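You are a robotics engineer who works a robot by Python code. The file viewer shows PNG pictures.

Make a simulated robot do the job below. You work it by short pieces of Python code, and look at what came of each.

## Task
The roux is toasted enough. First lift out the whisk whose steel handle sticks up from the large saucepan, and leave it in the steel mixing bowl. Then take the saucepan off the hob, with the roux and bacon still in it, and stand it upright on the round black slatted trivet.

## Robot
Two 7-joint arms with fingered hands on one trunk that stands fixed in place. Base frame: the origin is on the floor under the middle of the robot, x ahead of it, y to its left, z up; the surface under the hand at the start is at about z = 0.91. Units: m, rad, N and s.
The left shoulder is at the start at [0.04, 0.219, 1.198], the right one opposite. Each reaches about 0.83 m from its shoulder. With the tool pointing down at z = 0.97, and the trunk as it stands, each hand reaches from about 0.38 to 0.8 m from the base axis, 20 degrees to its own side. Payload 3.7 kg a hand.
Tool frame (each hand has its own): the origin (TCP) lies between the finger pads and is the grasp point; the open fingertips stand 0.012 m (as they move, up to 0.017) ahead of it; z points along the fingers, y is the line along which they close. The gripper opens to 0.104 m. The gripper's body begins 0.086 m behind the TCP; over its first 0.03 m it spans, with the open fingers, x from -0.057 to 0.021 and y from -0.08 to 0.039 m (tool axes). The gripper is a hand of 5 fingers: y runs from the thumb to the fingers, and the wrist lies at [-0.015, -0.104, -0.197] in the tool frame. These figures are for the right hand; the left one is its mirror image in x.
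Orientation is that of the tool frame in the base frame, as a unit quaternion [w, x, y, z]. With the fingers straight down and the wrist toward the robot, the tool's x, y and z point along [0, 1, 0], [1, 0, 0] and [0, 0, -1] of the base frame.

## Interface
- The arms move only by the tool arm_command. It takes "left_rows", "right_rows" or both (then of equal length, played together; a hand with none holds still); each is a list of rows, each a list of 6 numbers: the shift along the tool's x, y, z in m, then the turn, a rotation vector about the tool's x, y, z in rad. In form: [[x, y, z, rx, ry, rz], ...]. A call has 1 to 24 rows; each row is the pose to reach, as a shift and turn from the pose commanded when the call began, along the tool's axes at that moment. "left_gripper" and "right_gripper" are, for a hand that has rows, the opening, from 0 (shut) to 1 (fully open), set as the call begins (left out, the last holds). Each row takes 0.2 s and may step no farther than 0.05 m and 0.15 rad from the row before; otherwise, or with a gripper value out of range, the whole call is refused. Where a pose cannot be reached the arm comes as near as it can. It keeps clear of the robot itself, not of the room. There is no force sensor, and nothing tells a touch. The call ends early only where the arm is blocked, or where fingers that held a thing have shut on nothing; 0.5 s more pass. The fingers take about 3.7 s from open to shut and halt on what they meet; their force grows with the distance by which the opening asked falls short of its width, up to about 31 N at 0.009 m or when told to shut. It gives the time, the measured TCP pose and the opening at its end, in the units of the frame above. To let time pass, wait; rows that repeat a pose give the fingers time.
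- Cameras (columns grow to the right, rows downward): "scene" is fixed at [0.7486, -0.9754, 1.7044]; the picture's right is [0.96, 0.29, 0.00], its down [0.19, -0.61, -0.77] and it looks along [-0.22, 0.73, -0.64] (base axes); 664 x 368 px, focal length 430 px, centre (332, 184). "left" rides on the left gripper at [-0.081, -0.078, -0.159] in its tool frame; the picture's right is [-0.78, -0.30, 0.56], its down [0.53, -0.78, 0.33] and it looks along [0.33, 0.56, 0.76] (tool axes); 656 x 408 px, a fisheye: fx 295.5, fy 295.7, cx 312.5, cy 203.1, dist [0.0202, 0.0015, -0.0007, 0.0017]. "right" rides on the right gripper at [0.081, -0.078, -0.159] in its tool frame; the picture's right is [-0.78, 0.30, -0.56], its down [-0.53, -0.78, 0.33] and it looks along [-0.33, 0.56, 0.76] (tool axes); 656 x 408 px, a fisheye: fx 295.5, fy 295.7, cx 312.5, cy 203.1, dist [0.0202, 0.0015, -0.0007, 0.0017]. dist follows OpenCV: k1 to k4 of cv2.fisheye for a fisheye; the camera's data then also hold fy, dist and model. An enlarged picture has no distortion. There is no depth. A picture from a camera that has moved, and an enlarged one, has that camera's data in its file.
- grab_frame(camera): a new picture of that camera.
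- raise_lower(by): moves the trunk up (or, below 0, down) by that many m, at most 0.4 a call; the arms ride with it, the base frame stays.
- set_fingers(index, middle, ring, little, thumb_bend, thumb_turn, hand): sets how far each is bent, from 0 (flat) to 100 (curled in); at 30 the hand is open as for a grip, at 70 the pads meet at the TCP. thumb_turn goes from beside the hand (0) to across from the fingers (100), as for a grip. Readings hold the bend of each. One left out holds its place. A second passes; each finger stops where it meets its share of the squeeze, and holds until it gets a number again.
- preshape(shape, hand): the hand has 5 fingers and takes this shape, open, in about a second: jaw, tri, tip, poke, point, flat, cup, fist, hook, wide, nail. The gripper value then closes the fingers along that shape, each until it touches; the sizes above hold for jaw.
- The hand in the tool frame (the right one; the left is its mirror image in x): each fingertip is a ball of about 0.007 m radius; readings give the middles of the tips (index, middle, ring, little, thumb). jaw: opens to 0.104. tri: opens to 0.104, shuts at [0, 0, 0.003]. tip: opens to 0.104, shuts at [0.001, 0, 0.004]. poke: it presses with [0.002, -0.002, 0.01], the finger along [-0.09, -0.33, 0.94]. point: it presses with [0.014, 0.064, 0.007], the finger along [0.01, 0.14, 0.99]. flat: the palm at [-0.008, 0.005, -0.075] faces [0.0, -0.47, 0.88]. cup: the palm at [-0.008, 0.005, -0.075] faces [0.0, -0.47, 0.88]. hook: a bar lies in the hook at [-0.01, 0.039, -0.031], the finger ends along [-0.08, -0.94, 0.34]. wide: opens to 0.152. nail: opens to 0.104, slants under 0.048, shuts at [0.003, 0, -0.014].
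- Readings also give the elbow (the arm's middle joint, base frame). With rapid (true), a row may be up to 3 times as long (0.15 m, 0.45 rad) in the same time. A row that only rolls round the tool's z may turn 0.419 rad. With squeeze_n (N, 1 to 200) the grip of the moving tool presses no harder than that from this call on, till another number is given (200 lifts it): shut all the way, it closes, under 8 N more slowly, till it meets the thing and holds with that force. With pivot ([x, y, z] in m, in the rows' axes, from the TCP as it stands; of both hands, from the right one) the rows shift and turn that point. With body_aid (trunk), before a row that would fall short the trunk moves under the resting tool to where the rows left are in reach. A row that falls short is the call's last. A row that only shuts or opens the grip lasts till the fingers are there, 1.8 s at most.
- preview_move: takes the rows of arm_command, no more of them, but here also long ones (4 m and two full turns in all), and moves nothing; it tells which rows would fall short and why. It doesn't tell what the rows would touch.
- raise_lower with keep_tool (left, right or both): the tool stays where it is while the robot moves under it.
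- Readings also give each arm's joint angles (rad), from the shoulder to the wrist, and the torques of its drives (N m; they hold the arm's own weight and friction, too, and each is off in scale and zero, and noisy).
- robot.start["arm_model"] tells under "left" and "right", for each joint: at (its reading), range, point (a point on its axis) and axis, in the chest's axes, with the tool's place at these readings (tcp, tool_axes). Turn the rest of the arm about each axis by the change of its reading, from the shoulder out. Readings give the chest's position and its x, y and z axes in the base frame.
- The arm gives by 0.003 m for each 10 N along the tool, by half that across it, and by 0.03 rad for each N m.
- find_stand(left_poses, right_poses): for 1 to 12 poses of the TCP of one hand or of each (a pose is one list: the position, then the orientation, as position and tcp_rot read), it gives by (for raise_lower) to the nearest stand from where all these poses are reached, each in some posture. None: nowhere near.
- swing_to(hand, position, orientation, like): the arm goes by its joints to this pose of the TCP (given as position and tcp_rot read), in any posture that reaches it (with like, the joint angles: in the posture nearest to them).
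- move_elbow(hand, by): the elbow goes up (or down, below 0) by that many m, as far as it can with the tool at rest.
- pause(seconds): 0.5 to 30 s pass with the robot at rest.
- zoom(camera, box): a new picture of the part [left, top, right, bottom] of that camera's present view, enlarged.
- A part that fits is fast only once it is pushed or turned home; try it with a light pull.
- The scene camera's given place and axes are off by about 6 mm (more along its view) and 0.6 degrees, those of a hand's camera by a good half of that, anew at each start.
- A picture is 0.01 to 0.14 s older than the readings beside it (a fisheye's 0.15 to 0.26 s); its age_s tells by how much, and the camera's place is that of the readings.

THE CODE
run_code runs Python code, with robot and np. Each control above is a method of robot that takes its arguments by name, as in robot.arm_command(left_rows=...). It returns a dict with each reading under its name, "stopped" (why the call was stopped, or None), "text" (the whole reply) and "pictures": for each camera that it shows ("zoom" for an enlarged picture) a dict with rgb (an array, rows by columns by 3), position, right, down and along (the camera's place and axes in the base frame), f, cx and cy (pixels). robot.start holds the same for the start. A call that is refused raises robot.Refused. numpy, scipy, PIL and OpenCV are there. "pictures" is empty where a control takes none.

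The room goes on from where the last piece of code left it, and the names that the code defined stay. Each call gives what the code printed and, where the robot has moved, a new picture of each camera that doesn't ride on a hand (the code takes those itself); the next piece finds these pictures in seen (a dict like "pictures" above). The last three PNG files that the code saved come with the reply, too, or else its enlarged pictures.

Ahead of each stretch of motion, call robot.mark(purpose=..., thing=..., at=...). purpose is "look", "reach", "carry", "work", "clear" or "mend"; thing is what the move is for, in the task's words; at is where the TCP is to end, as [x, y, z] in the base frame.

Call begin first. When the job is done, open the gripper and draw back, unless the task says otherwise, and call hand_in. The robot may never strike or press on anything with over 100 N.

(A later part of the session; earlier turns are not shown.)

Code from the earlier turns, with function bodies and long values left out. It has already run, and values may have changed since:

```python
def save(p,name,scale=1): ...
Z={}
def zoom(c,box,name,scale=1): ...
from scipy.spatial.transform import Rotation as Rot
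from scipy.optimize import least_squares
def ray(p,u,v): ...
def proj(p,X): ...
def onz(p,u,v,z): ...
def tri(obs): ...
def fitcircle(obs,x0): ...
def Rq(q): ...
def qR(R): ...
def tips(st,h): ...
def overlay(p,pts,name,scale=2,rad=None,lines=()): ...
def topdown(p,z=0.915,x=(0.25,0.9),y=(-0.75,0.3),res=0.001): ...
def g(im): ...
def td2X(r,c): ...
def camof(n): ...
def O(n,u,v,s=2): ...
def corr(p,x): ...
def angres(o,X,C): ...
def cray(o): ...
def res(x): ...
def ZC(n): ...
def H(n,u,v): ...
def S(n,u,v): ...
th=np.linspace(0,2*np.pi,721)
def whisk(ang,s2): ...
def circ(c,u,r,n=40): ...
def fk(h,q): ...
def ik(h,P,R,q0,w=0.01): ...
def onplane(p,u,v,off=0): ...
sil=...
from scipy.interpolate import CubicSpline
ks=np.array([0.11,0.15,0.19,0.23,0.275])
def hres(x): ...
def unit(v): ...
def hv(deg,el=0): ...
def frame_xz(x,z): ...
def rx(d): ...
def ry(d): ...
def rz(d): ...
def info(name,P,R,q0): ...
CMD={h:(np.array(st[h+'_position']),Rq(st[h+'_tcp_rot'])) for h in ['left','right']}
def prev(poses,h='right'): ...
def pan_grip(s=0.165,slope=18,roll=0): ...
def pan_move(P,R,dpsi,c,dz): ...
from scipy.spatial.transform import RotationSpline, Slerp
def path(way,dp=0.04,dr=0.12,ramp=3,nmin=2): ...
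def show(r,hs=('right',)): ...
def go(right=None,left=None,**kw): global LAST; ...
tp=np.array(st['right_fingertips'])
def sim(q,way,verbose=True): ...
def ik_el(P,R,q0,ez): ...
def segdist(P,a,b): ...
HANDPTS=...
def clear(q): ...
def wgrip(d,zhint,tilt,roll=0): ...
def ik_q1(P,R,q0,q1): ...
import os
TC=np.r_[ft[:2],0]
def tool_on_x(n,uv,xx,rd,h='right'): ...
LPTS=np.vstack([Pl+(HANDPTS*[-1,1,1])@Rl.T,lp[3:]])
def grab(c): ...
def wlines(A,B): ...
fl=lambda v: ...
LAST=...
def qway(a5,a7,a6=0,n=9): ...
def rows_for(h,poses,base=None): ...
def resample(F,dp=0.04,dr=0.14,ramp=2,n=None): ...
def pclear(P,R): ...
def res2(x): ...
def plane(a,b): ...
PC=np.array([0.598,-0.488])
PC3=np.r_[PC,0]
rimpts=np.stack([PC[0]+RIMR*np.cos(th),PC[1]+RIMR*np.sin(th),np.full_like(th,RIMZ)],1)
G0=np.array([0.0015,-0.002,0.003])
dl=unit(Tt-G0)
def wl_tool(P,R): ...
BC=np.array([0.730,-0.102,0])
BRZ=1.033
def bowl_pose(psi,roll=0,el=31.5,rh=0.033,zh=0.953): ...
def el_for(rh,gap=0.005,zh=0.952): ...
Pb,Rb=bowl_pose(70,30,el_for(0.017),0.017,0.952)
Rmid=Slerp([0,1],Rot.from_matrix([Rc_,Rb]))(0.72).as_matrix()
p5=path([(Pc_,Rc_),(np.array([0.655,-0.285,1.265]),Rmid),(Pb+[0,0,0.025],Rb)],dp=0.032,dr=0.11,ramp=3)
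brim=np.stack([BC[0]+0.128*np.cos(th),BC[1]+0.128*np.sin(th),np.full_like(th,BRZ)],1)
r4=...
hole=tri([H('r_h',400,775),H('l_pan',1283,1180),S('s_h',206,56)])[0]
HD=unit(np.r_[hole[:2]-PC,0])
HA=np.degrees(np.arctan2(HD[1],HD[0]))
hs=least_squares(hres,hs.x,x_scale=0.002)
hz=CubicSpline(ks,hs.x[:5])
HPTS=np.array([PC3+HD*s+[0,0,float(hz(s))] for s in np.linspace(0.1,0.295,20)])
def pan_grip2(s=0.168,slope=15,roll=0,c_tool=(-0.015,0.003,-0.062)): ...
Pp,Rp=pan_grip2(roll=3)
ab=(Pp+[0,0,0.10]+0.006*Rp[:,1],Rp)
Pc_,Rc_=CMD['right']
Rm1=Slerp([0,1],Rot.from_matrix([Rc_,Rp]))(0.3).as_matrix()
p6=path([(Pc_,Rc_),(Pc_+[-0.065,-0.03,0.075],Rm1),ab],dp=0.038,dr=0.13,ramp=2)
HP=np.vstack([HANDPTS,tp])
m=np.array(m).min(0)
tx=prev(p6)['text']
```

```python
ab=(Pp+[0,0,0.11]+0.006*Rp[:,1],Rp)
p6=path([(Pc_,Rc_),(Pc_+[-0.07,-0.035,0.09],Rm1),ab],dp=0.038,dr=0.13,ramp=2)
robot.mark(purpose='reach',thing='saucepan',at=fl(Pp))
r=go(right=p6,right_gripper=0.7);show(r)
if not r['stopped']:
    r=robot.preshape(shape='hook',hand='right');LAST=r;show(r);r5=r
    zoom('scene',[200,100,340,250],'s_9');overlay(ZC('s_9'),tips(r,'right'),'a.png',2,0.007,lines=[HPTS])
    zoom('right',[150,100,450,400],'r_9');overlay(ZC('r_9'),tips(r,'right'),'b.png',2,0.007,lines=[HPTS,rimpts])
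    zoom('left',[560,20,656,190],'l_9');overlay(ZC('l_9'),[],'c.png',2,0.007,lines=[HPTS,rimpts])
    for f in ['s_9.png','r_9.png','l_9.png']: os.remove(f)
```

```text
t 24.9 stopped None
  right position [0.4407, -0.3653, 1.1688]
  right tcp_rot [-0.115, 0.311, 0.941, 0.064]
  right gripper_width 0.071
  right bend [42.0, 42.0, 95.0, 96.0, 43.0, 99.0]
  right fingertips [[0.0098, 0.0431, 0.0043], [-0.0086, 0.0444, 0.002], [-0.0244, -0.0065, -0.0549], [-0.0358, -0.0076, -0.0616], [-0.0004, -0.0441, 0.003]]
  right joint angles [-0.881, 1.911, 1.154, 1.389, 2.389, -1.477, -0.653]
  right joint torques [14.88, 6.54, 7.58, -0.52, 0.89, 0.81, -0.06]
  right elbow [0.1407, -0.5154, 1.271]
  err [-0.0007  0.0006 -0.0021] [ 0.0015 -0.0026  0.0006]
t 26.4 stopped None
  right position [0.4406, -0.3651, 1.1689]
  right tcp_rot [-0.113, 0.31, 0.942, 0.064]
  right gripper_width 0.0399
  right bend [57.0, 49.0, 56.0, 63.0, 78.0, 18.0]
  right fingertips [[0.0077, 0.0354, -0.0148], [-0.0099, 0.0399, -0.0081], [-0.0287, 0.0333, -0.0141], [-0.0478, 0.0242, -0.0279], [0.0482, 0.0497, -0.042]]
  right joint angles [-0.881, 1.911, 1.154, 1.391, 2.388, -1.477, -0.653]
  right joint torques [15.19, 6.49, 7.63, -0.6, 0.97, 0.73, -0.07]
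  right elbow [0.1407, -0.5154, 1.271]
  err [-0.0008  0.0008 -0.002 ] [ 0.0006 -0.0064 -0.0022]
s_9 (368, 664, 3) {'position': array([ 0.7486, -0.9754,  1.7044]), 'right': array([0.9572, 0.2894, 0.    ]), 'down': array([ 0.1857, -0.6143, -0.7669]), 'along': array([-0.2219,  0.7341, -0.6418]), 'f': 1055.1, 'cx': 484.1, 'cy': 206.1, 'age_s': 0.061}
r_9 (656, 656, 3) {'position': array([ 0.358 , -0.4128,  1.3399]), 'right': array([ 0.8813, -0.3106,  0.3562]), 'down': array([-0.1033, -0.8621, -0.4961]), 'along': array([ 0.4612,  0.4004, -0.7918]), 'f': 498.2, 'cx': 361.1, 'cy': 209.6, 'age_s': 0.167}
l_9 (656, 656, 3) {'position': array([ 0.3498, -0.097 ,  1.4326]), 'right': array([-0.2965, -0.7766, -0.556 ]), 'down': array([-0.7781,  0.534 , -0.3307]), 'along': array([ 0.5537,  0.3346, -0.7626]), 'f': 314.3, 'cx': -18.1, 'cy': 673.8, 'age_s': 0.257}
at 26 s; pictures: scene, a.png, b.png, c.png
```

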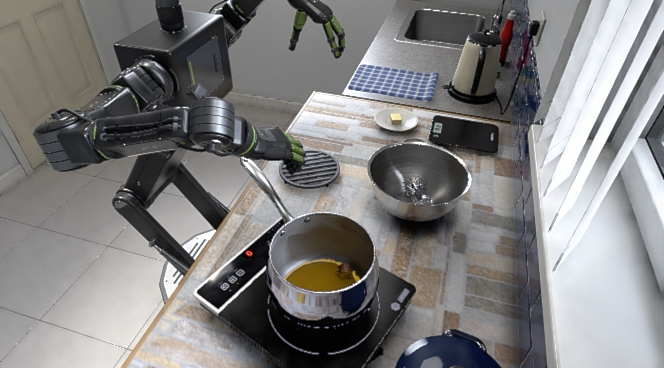

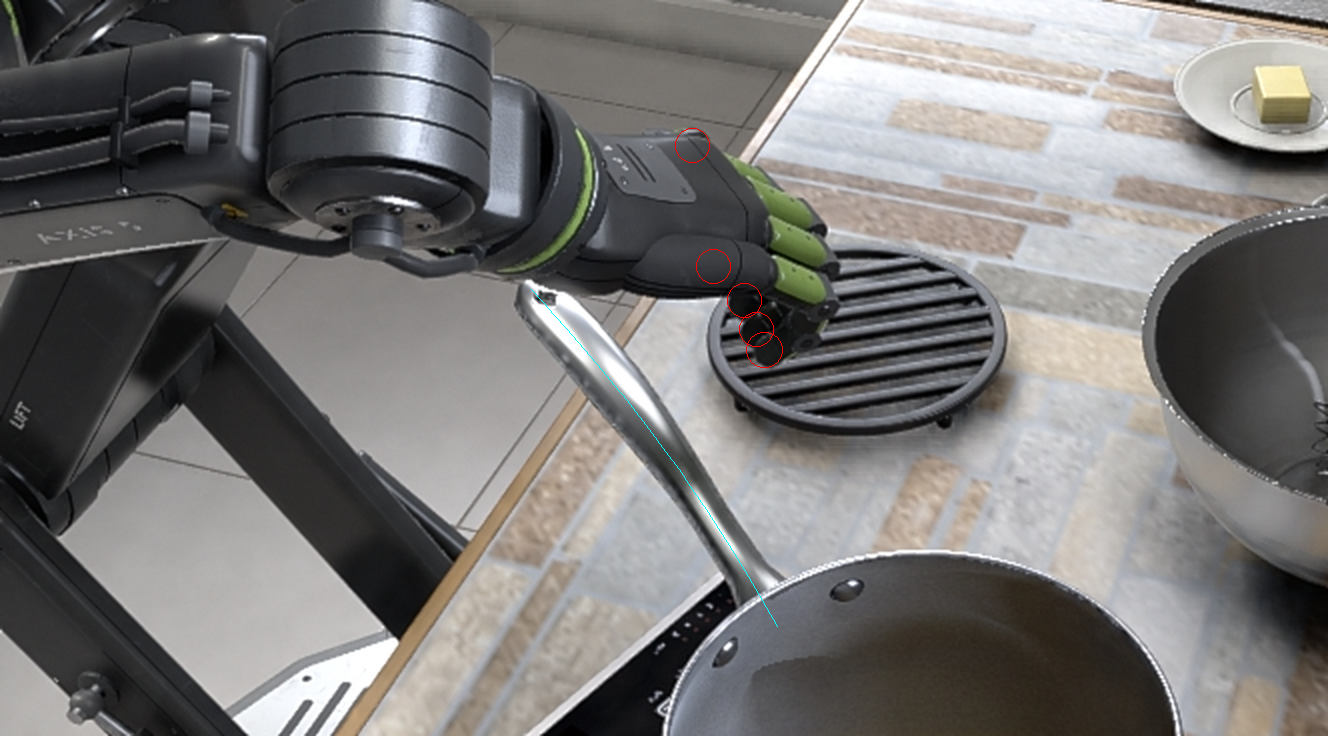

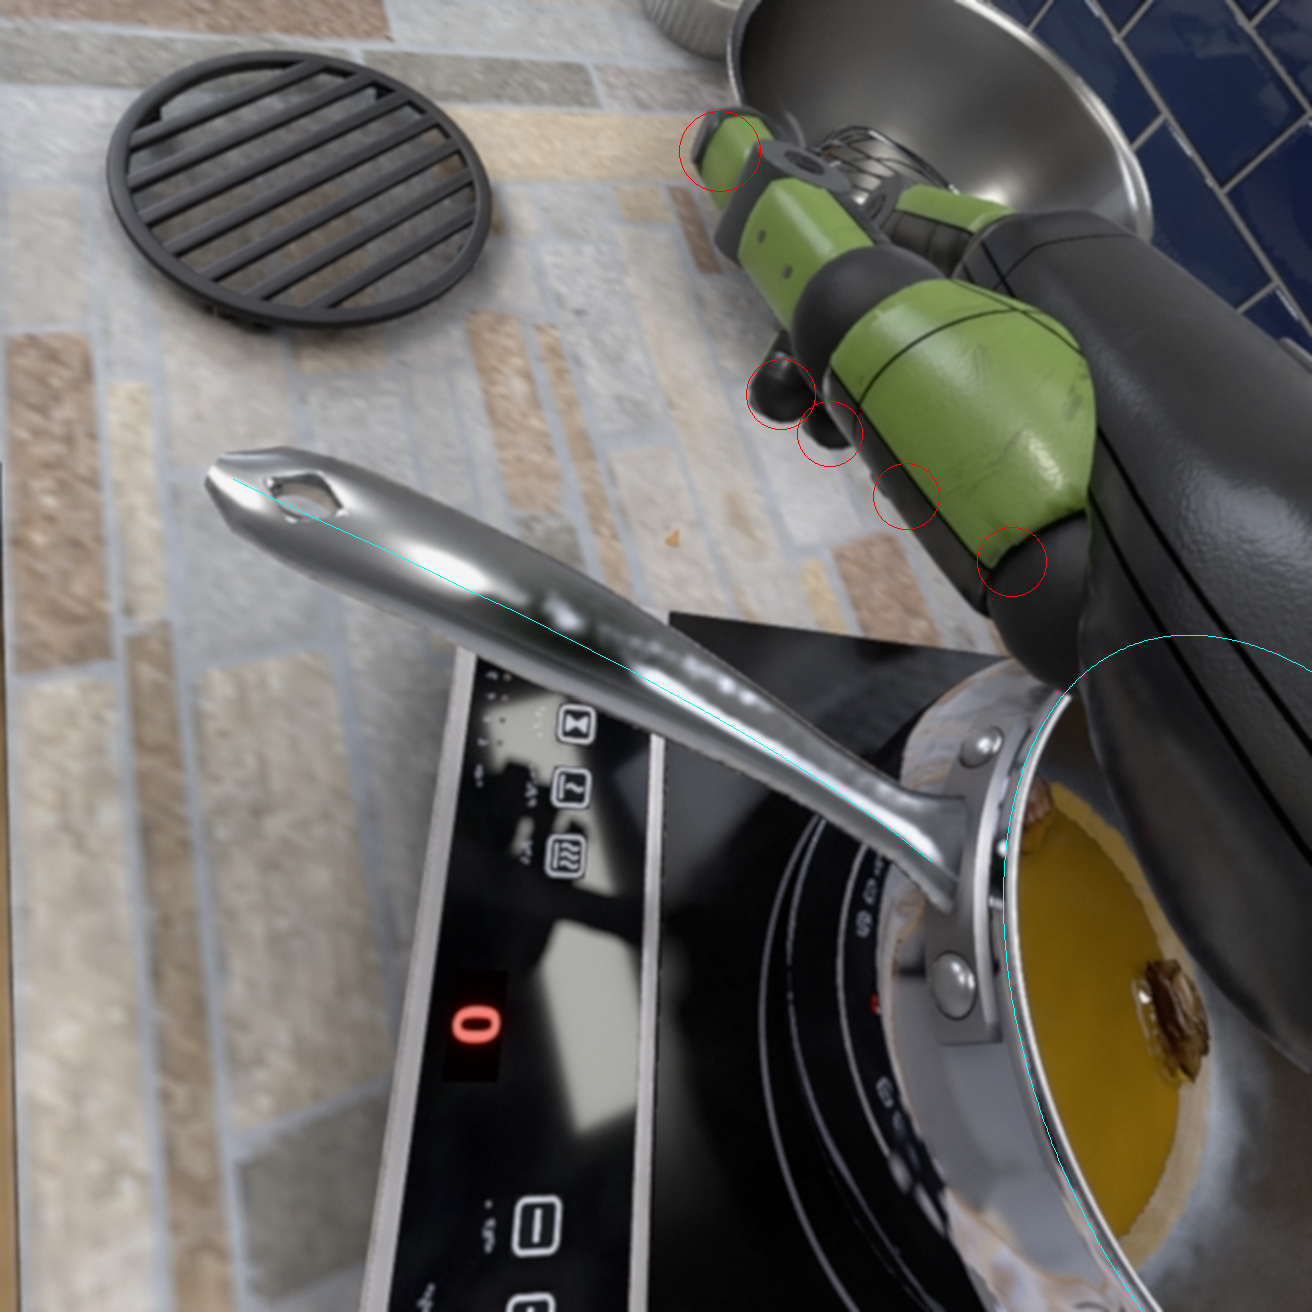

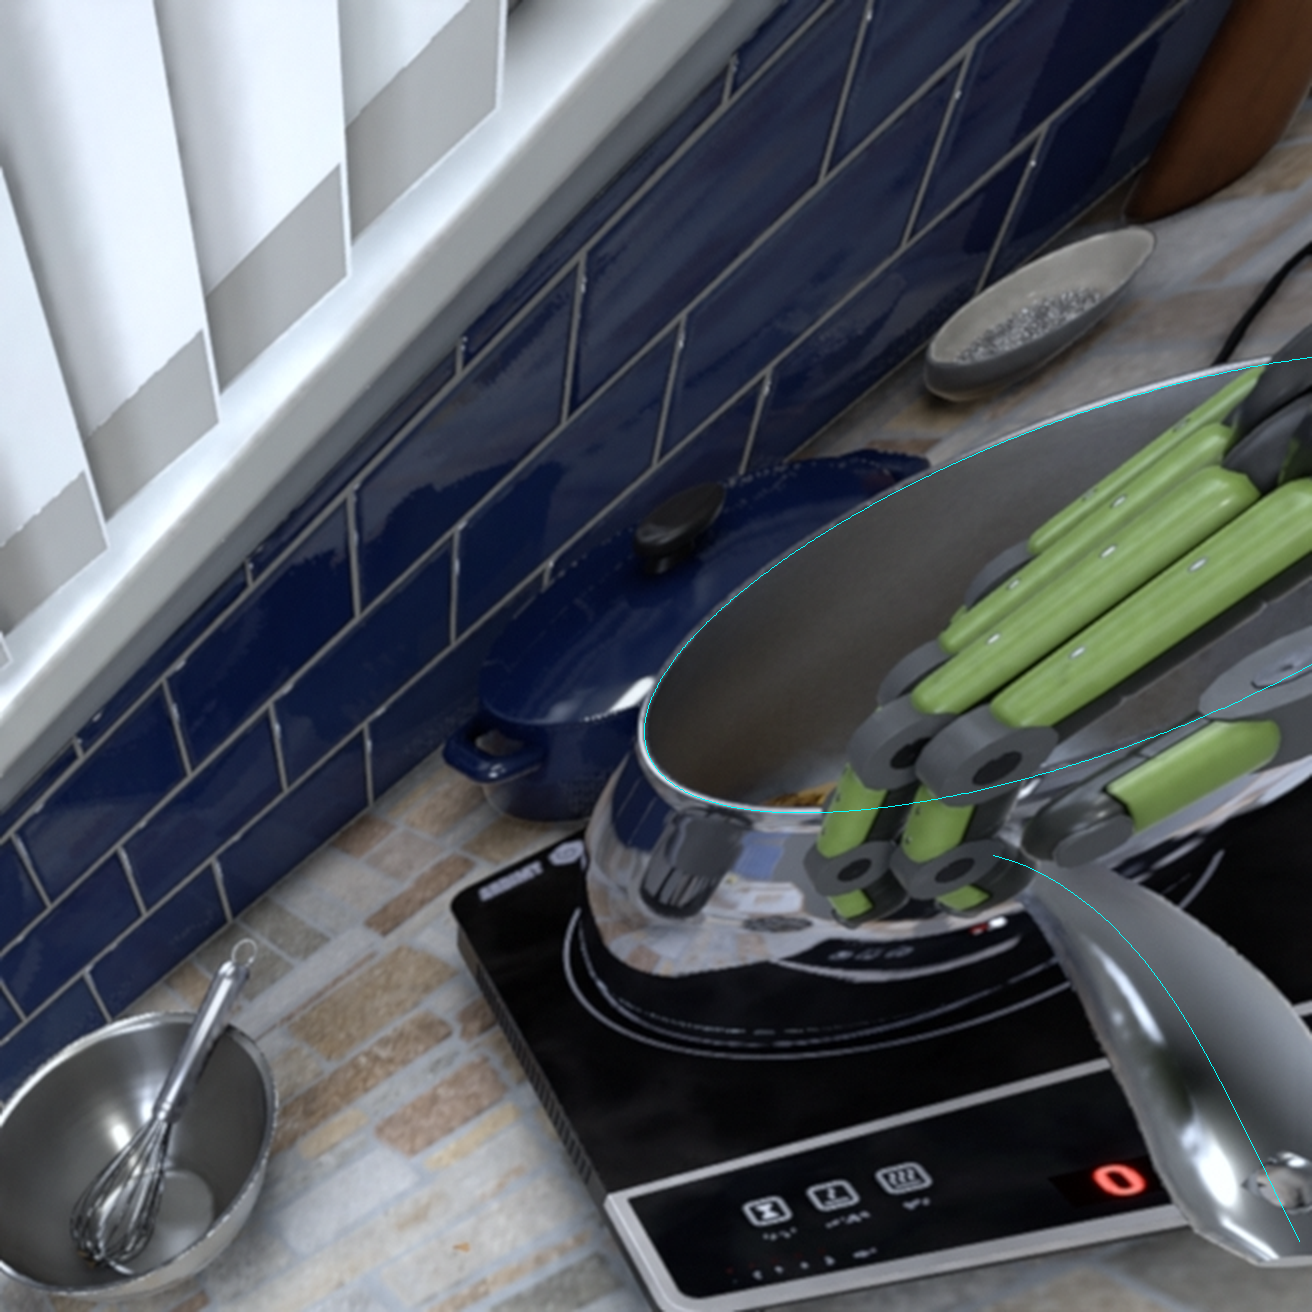

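```python
Pm,Rm=np.array(r5['right_position']),Rq(r5['right_tcp_rot'])
def tray(n,u,v,Pm=None,Rm=None):
    o,d=ray(*H(n,u,v));return Rm.T@(o-Pm),Rm.T@d
ipx,e=tri([H('r_9',803,160),H('l_9',1290,660)]);print('thumb ip side',Rm.T@(ipx-Pm),e)
ipx,e=tri([H('r_9',880,203),H('l_9',1000,768)]);print('index pip side',Rm.T@(ipx-Pm),e)
o,d=tray('r_9',880,328,Pm,Rm)
for s in [0.125,0.13,0.135,0.14]: print('mcp',s,o+d*s,np.linalg.norm(o+d*s-r5['right_fingertips'][4]))
o,d=tray('r_9',1100,590,Pm,Rm)
for s in [0.10,0.11,0.12]: print('cmc',s,o+d*s)
for uv in [(1000,768),(953,873)]:
    o,d=tray('l_9',*uv,Pm,Rm);print('index',o+d*(0.021-o[0])/d[0])
sil['r_9']=[(350,470),(450,515),(550,567),(650,622),(750,687),(850,752),(300,568),(400,620),(500,665),(600,712),(700,755),(800,803),(870,848)]
sil['r_w2']=[(850,10),(815,100),(775,200),(1100,50),(1020,155),(920,270),(840,345)]
rays=[ray(*H(n,*uv)) for n in sil for uv in sil[n]]
hs=least_squares(hres,hs.x,x_scale=0.002);print(hs.x[:15].reshape(3,5),hs.x[15:],np.round(hs.fun*1000,1))
hz=CubicSpline(ks,hs.x[:5]);ha=CubicSpline(ks,hs.x[5:10]);hb=CubicSpline(ks,hs.x[10:15])
zoom('right',[300,60,460,260],'r_10',2)
```

```text
thumb ip side [ 0.04    0.0394 -0.0619] [0.0014034192206166182, 0.0014034192206166109]
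index pip side [ 0.0177  0.0605 -0.0466] [0.00046524703055720077, 0.0004652470305570848]
mcp 0.125 [ 0.0308 -0.0001 -0.0799] 0.06493740624544635
mcp 0.13 [ 0.0288  0.0032 -0.0767] 0.06117488890421966
mcp 0.135 [ 0.0268  0.0065 -0.0735] 0.057600931719904526
mcp 0.14 [ 0.0248  0.0098 -0.0704] 0.05425281225483696
cmc 0.1 [ 0.0146 -0.0336 -0.1028]
cmc 0.11 [ 0.0079 -0.0287 -0.0972]
cmc 0.12 [ 0.0013 -0.0238 -0.0916]
index [ 0.021   0.0616 -0.0478]
index [ 0.021   0.0589 -0.0237]
[[1.0922 1.1107 1.1237 1.1312 1.135 ]
 [0.0108 0.0095 0.0116 0.0135 0.0121]
 [0.0028 0.0036 0.0063 0.008  0.0123]] [0.0001 0.0035] [ 0.4 -0.1 -0.3 -0.1  0.3 -0.1 -0.3 -0.6 -0.5 -0.2 -0.4 -0.4 -0.4 -0.3
 -0.7 -0.1  0.2  0.4  0.7  0.9  0.4 -0.1 -0.4  0.2  0.3 -0.1 -0.4 -0.5
 -0.2 -0.1 -0.2 -0.5 -0.   0.5  0.8  0.7  0.6  0.8  0.7  0.5  1.3  1.
  0.4  0.2 -0.3  0.   0.1  0.1 -0.1  0.2  0.8  0.2  0.3 -0.   1.4 -1.9
 -0.  -1.  -1.1 -1.2 -1.1 -1.  -0.3  0.1  0.2 -0.  -0.2  0.   0.4  0.3
 -0.  -0.3  0.2 -0.1  0.3  0.   0. ]
r_10 (656, 656, 3) {'position': array([ 0.358 , -0.4128,  1.3399]), 'right': array([ 0.8813, -0.3106,  0.3562]), 'down': array([-0.1033, -0.8621, -0.4961]), 'along': array([ 0.4612,  0.4004, -0.7918]), 'f': 836.2, 'cx': 100.0, 'cy': 478.8, 'age_s': 0.167}
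at 26 s; pictures: r_10.png
```

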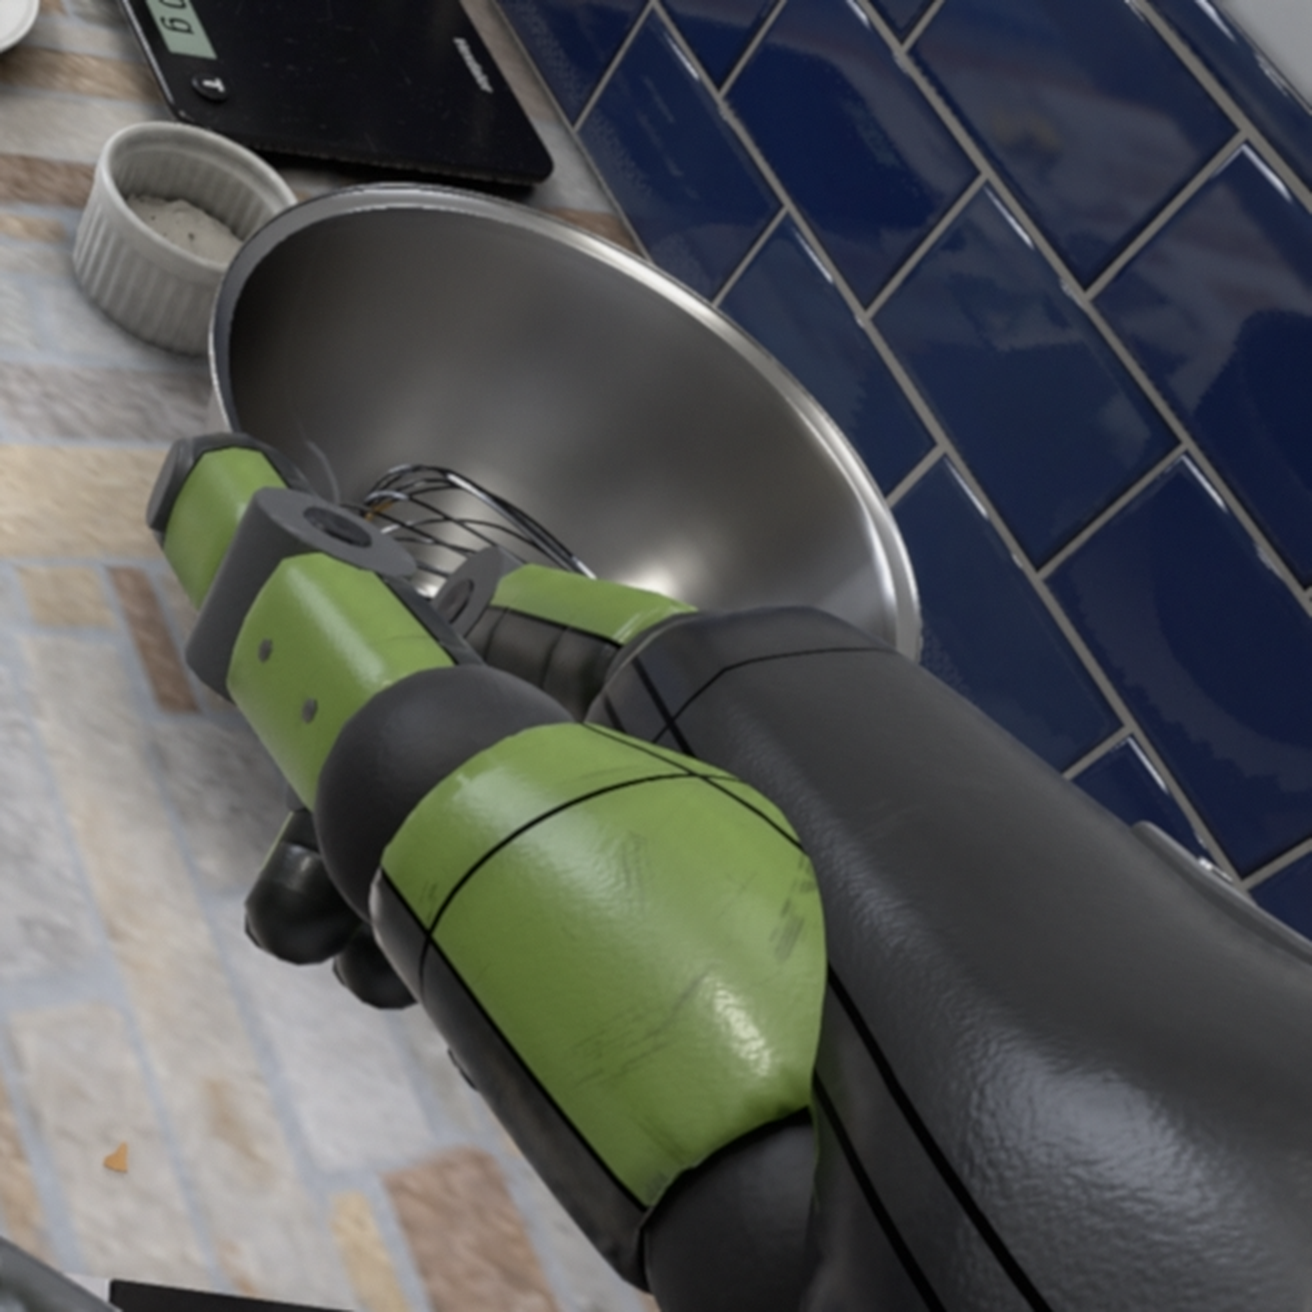

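```python
HPTS=np.array([PC3+HD*s+[0,0,float(hz(s))] for s in np.linspace(0.1,0.295,20)])
Pp,Rp=pan_grip2(s=0.167,slope=20,roll=3,c_tool=(-0.015,0.0075,-0.057))
Pv,_=pan_grip2(s=0.167,slope=20,roll=3,c_tool=(-0.021,-0.002,-0.030))
p7=path([CMD['right'],(Pv,Rp),(Pp,Rp)],dp=0.02,ramp=3)
seq=p7+[pan_move(Pp,Rp,0,PC,0.03),pan_move(Pp,Rp,45,(0.52,-0.27),0.03),pan_move(Pp,Rp,95,TC,0.0),pan_move(Pp,Rp,95,TC,-0.05)]
tx=prev(seq)['text'];print(len(p7),tx[:150])
if tx.startswith('every'):
    robot.mark(purpose='reach',thing='saucepan',at=fl(Pp))
    r=go(right=p7);show(r);r6=r
    zoom('scene',[220,140,340,250],'s_11');overlay(ZC('s_11'),tips(r,'right'),'a.png',2,0.007,lines=[HPTS])
    zoom('right',[180,100,450,370],'r_11');overlay(ZC('r_11'),tips(r,'right'),'b.png',2,0.007,lines=[HPTS])
    zoom('left',[560,20,656,190],'l_11');overlay(ZC('l_11'),[],'c.png',2,0.007,lines=[HPTS,rimpts])
    for f in ['s_11.png','r_11.png','l_11.png']: os.remove(f)
```

```text
8 every row is in reach
right fingertips at the last pose, as now bent (base frame): [[0.286, -0.203, 1.035], [0.289, -0.187, 1.022], [0.305, -0.174, 1.
t 28.6 stopped None
  right position [0.4335, -0.3721, 1.0684]
  right tcp_rot [-0.156, 0.308, 0.935, 0.08]
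  right gripper_width 0.0399
  right bend [59.0, 52.0, 58.0, 68.0, 76.0, 12.0]
  right fingertips [[0.0083, 0.0322, -0.0179], [-0.01, 0.0368, -0.0101], [-0.029, 0.0312, -0.0162], [-0.0467, 0.021, -0.0298], [0.0502, 0.0481, -0.043]]
  right joint angles [-0.949, 1.866, 0.913, 1.431, 2.492, -1.314, -0.834]
  right joint torques [10.98, 6.26, 5.42, -0.46, 0.03, 0.0, -0.33]
  right elbow [0.1313, -0.5186, 1.2504]
  err [0.0002 0.0011 0.0002] [-0.003  -0.0008 -0.0044]
s_11 (368, 664, 3) {'position': array([ 0.7486, -0.9754,  1.7044]), 'right': array([0.9572, 0.2894, 0.    ]), 'down': array([ 0.1857, -0.6143, -0.7669]), 'along': array([-0.2219,  0.7341, -0.6418]), 'f': 1438.8, 'cx': 506.0, 'cy': 147.2, 'age_s': 0.079}
r_11 (656, 656, 3) {'position': array([ 0.3621, -0.43  ,  1.2417]), 'right': array([ 0.9042, -0.3291,  0.2722]), 'down': array([-0.1415, -0.8322, -0.536 ]), 'along': array([ 0.403 ,  0.4462, -0.7991]), 'f': 596.4, 'cx': 320.7, 'cy': 241.1, 'age_s': 0.173}
l_11 (656, 656, 3) {'position': array([ 0.3498, -0.0969,  1.4327]), 'right': array([-0.2965, -0.7766, -0.556 ]), 'down': array([-0.7781,  0.534 , -0.3307]), 'along': array([ 0.5537,  0.3346, -0.7626]), 'f': 314.3, 'cx': -18.1, 'cy': 673.8, 'age_s': 0.23}
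at 30 s; pictures: scene, a.png, b.png, c.png
```

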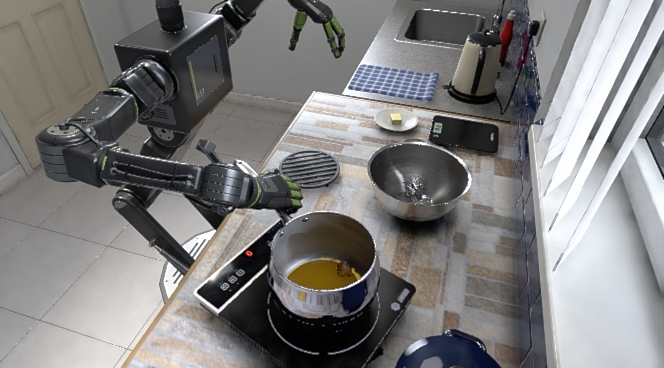

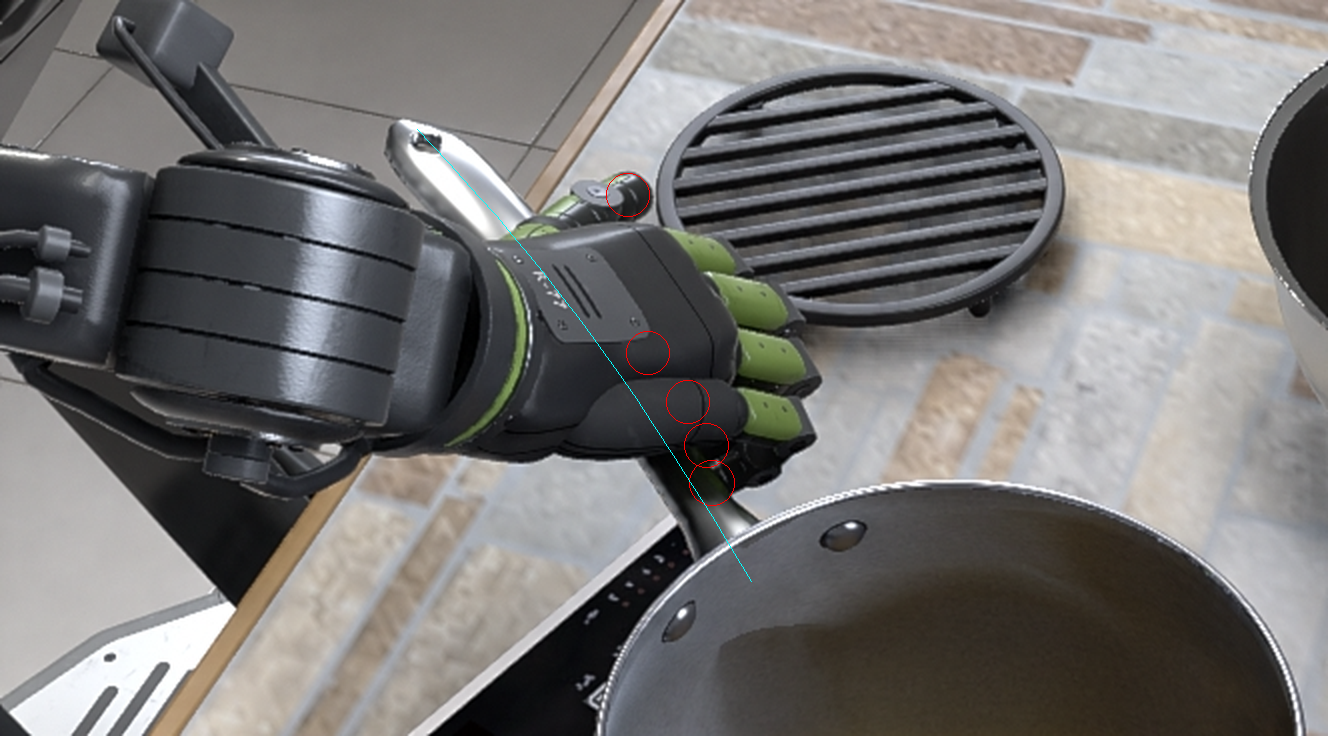

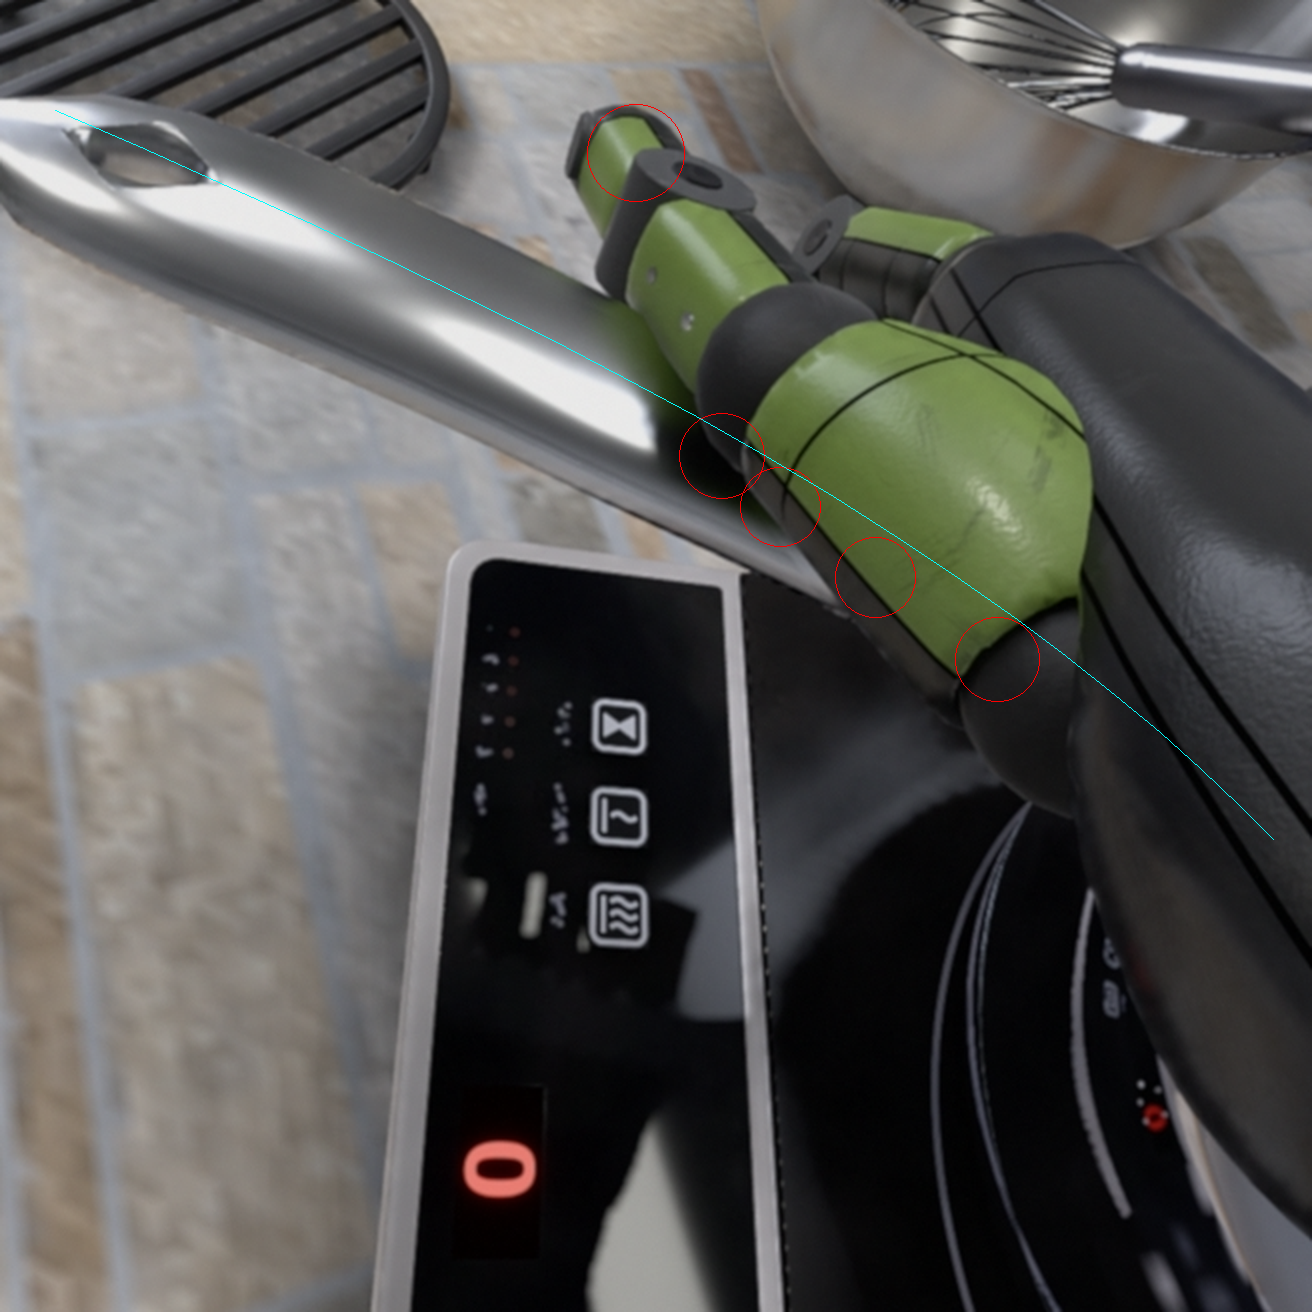

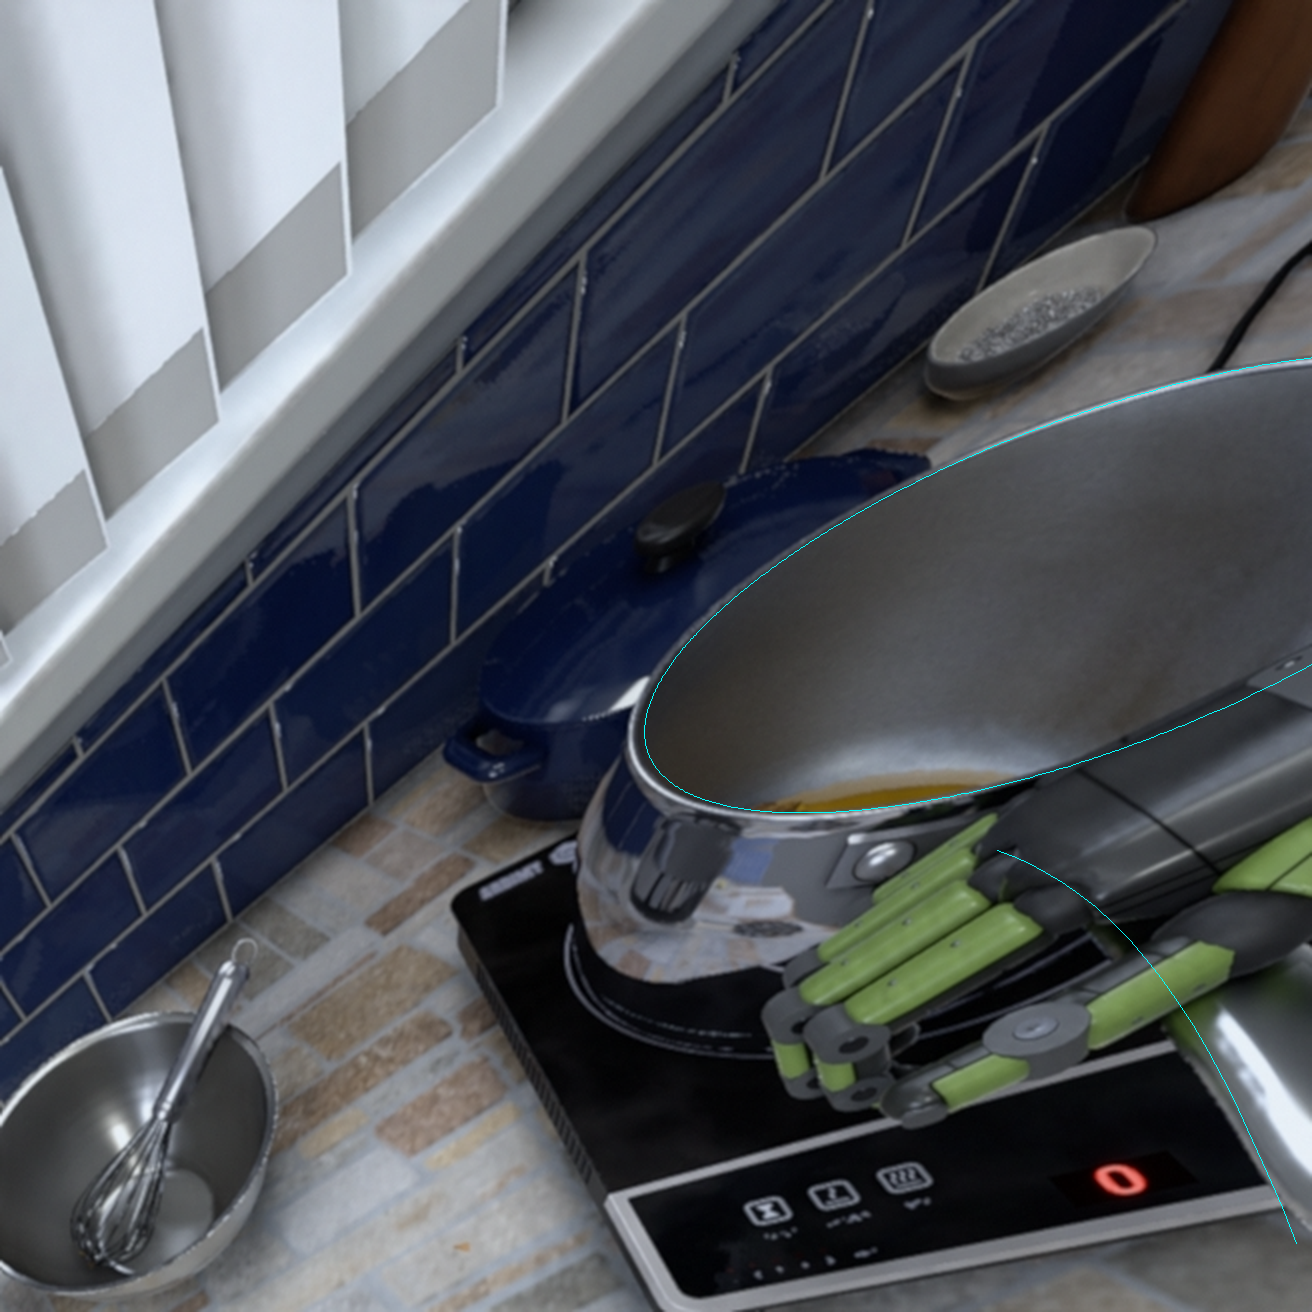

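```python
r=go(right=[(Pp,Rp)],right_gripper=0.0);show(r);r7=r
def look3(tag,r,sb=[220,140,400,350],rb=[180,100,450,370],lb=[560,20,656,190],lines=None):
    lines=[HPTS,rimpts] if lines is None else lines
    for c,b,f in [('scene',sb,'a'),('right',rb,'b'),('left',lb,'c')]:
        n=c[0]+'_'+tag;Z[n]=robot.zoom(camera=c,box=b)['pictures']['zoom'];overlay(ZC(n),tips(r,'right') if c!='left' else [],f+'.png',2,0.007,lines=lines)
look3('12',r)
```

```text
t 32.0 stopped None
  right position [0.4314, -0.3731, 1.0664]
  right tcp_rot [-0.163, 0.308, 0.934, 0.079]
  right gripper_width 0.0054
  right bend [93.0, 95.0, 92.0, 87.0, 75.0, 12.0]
  right fingertips [[0.0067, 0.0025, -0.0483], [-0.0103, 0.0029, -0.0518], [-0.0272, -0.0002, -0.0508], [-0.0443, 0.0003, -0.051], [0.0493, 0.0495, -0.0418]]
  right joint angles [-0.956, 1.868, 0.911, 1.426, 2.498, -1.319, -0.836]
  right joint torques [16.51, 7.06, 8.87, -1.44, 0.8, 0.89, -0.45]
  right elbow [0.1354, -0.5191, 1.2505]
  err [-0.0019  0.0001 -0.0018] [ 0.003   0.012  -0.0023]
at 32 s; pictures: scene, a.png, b.png, c.png
```

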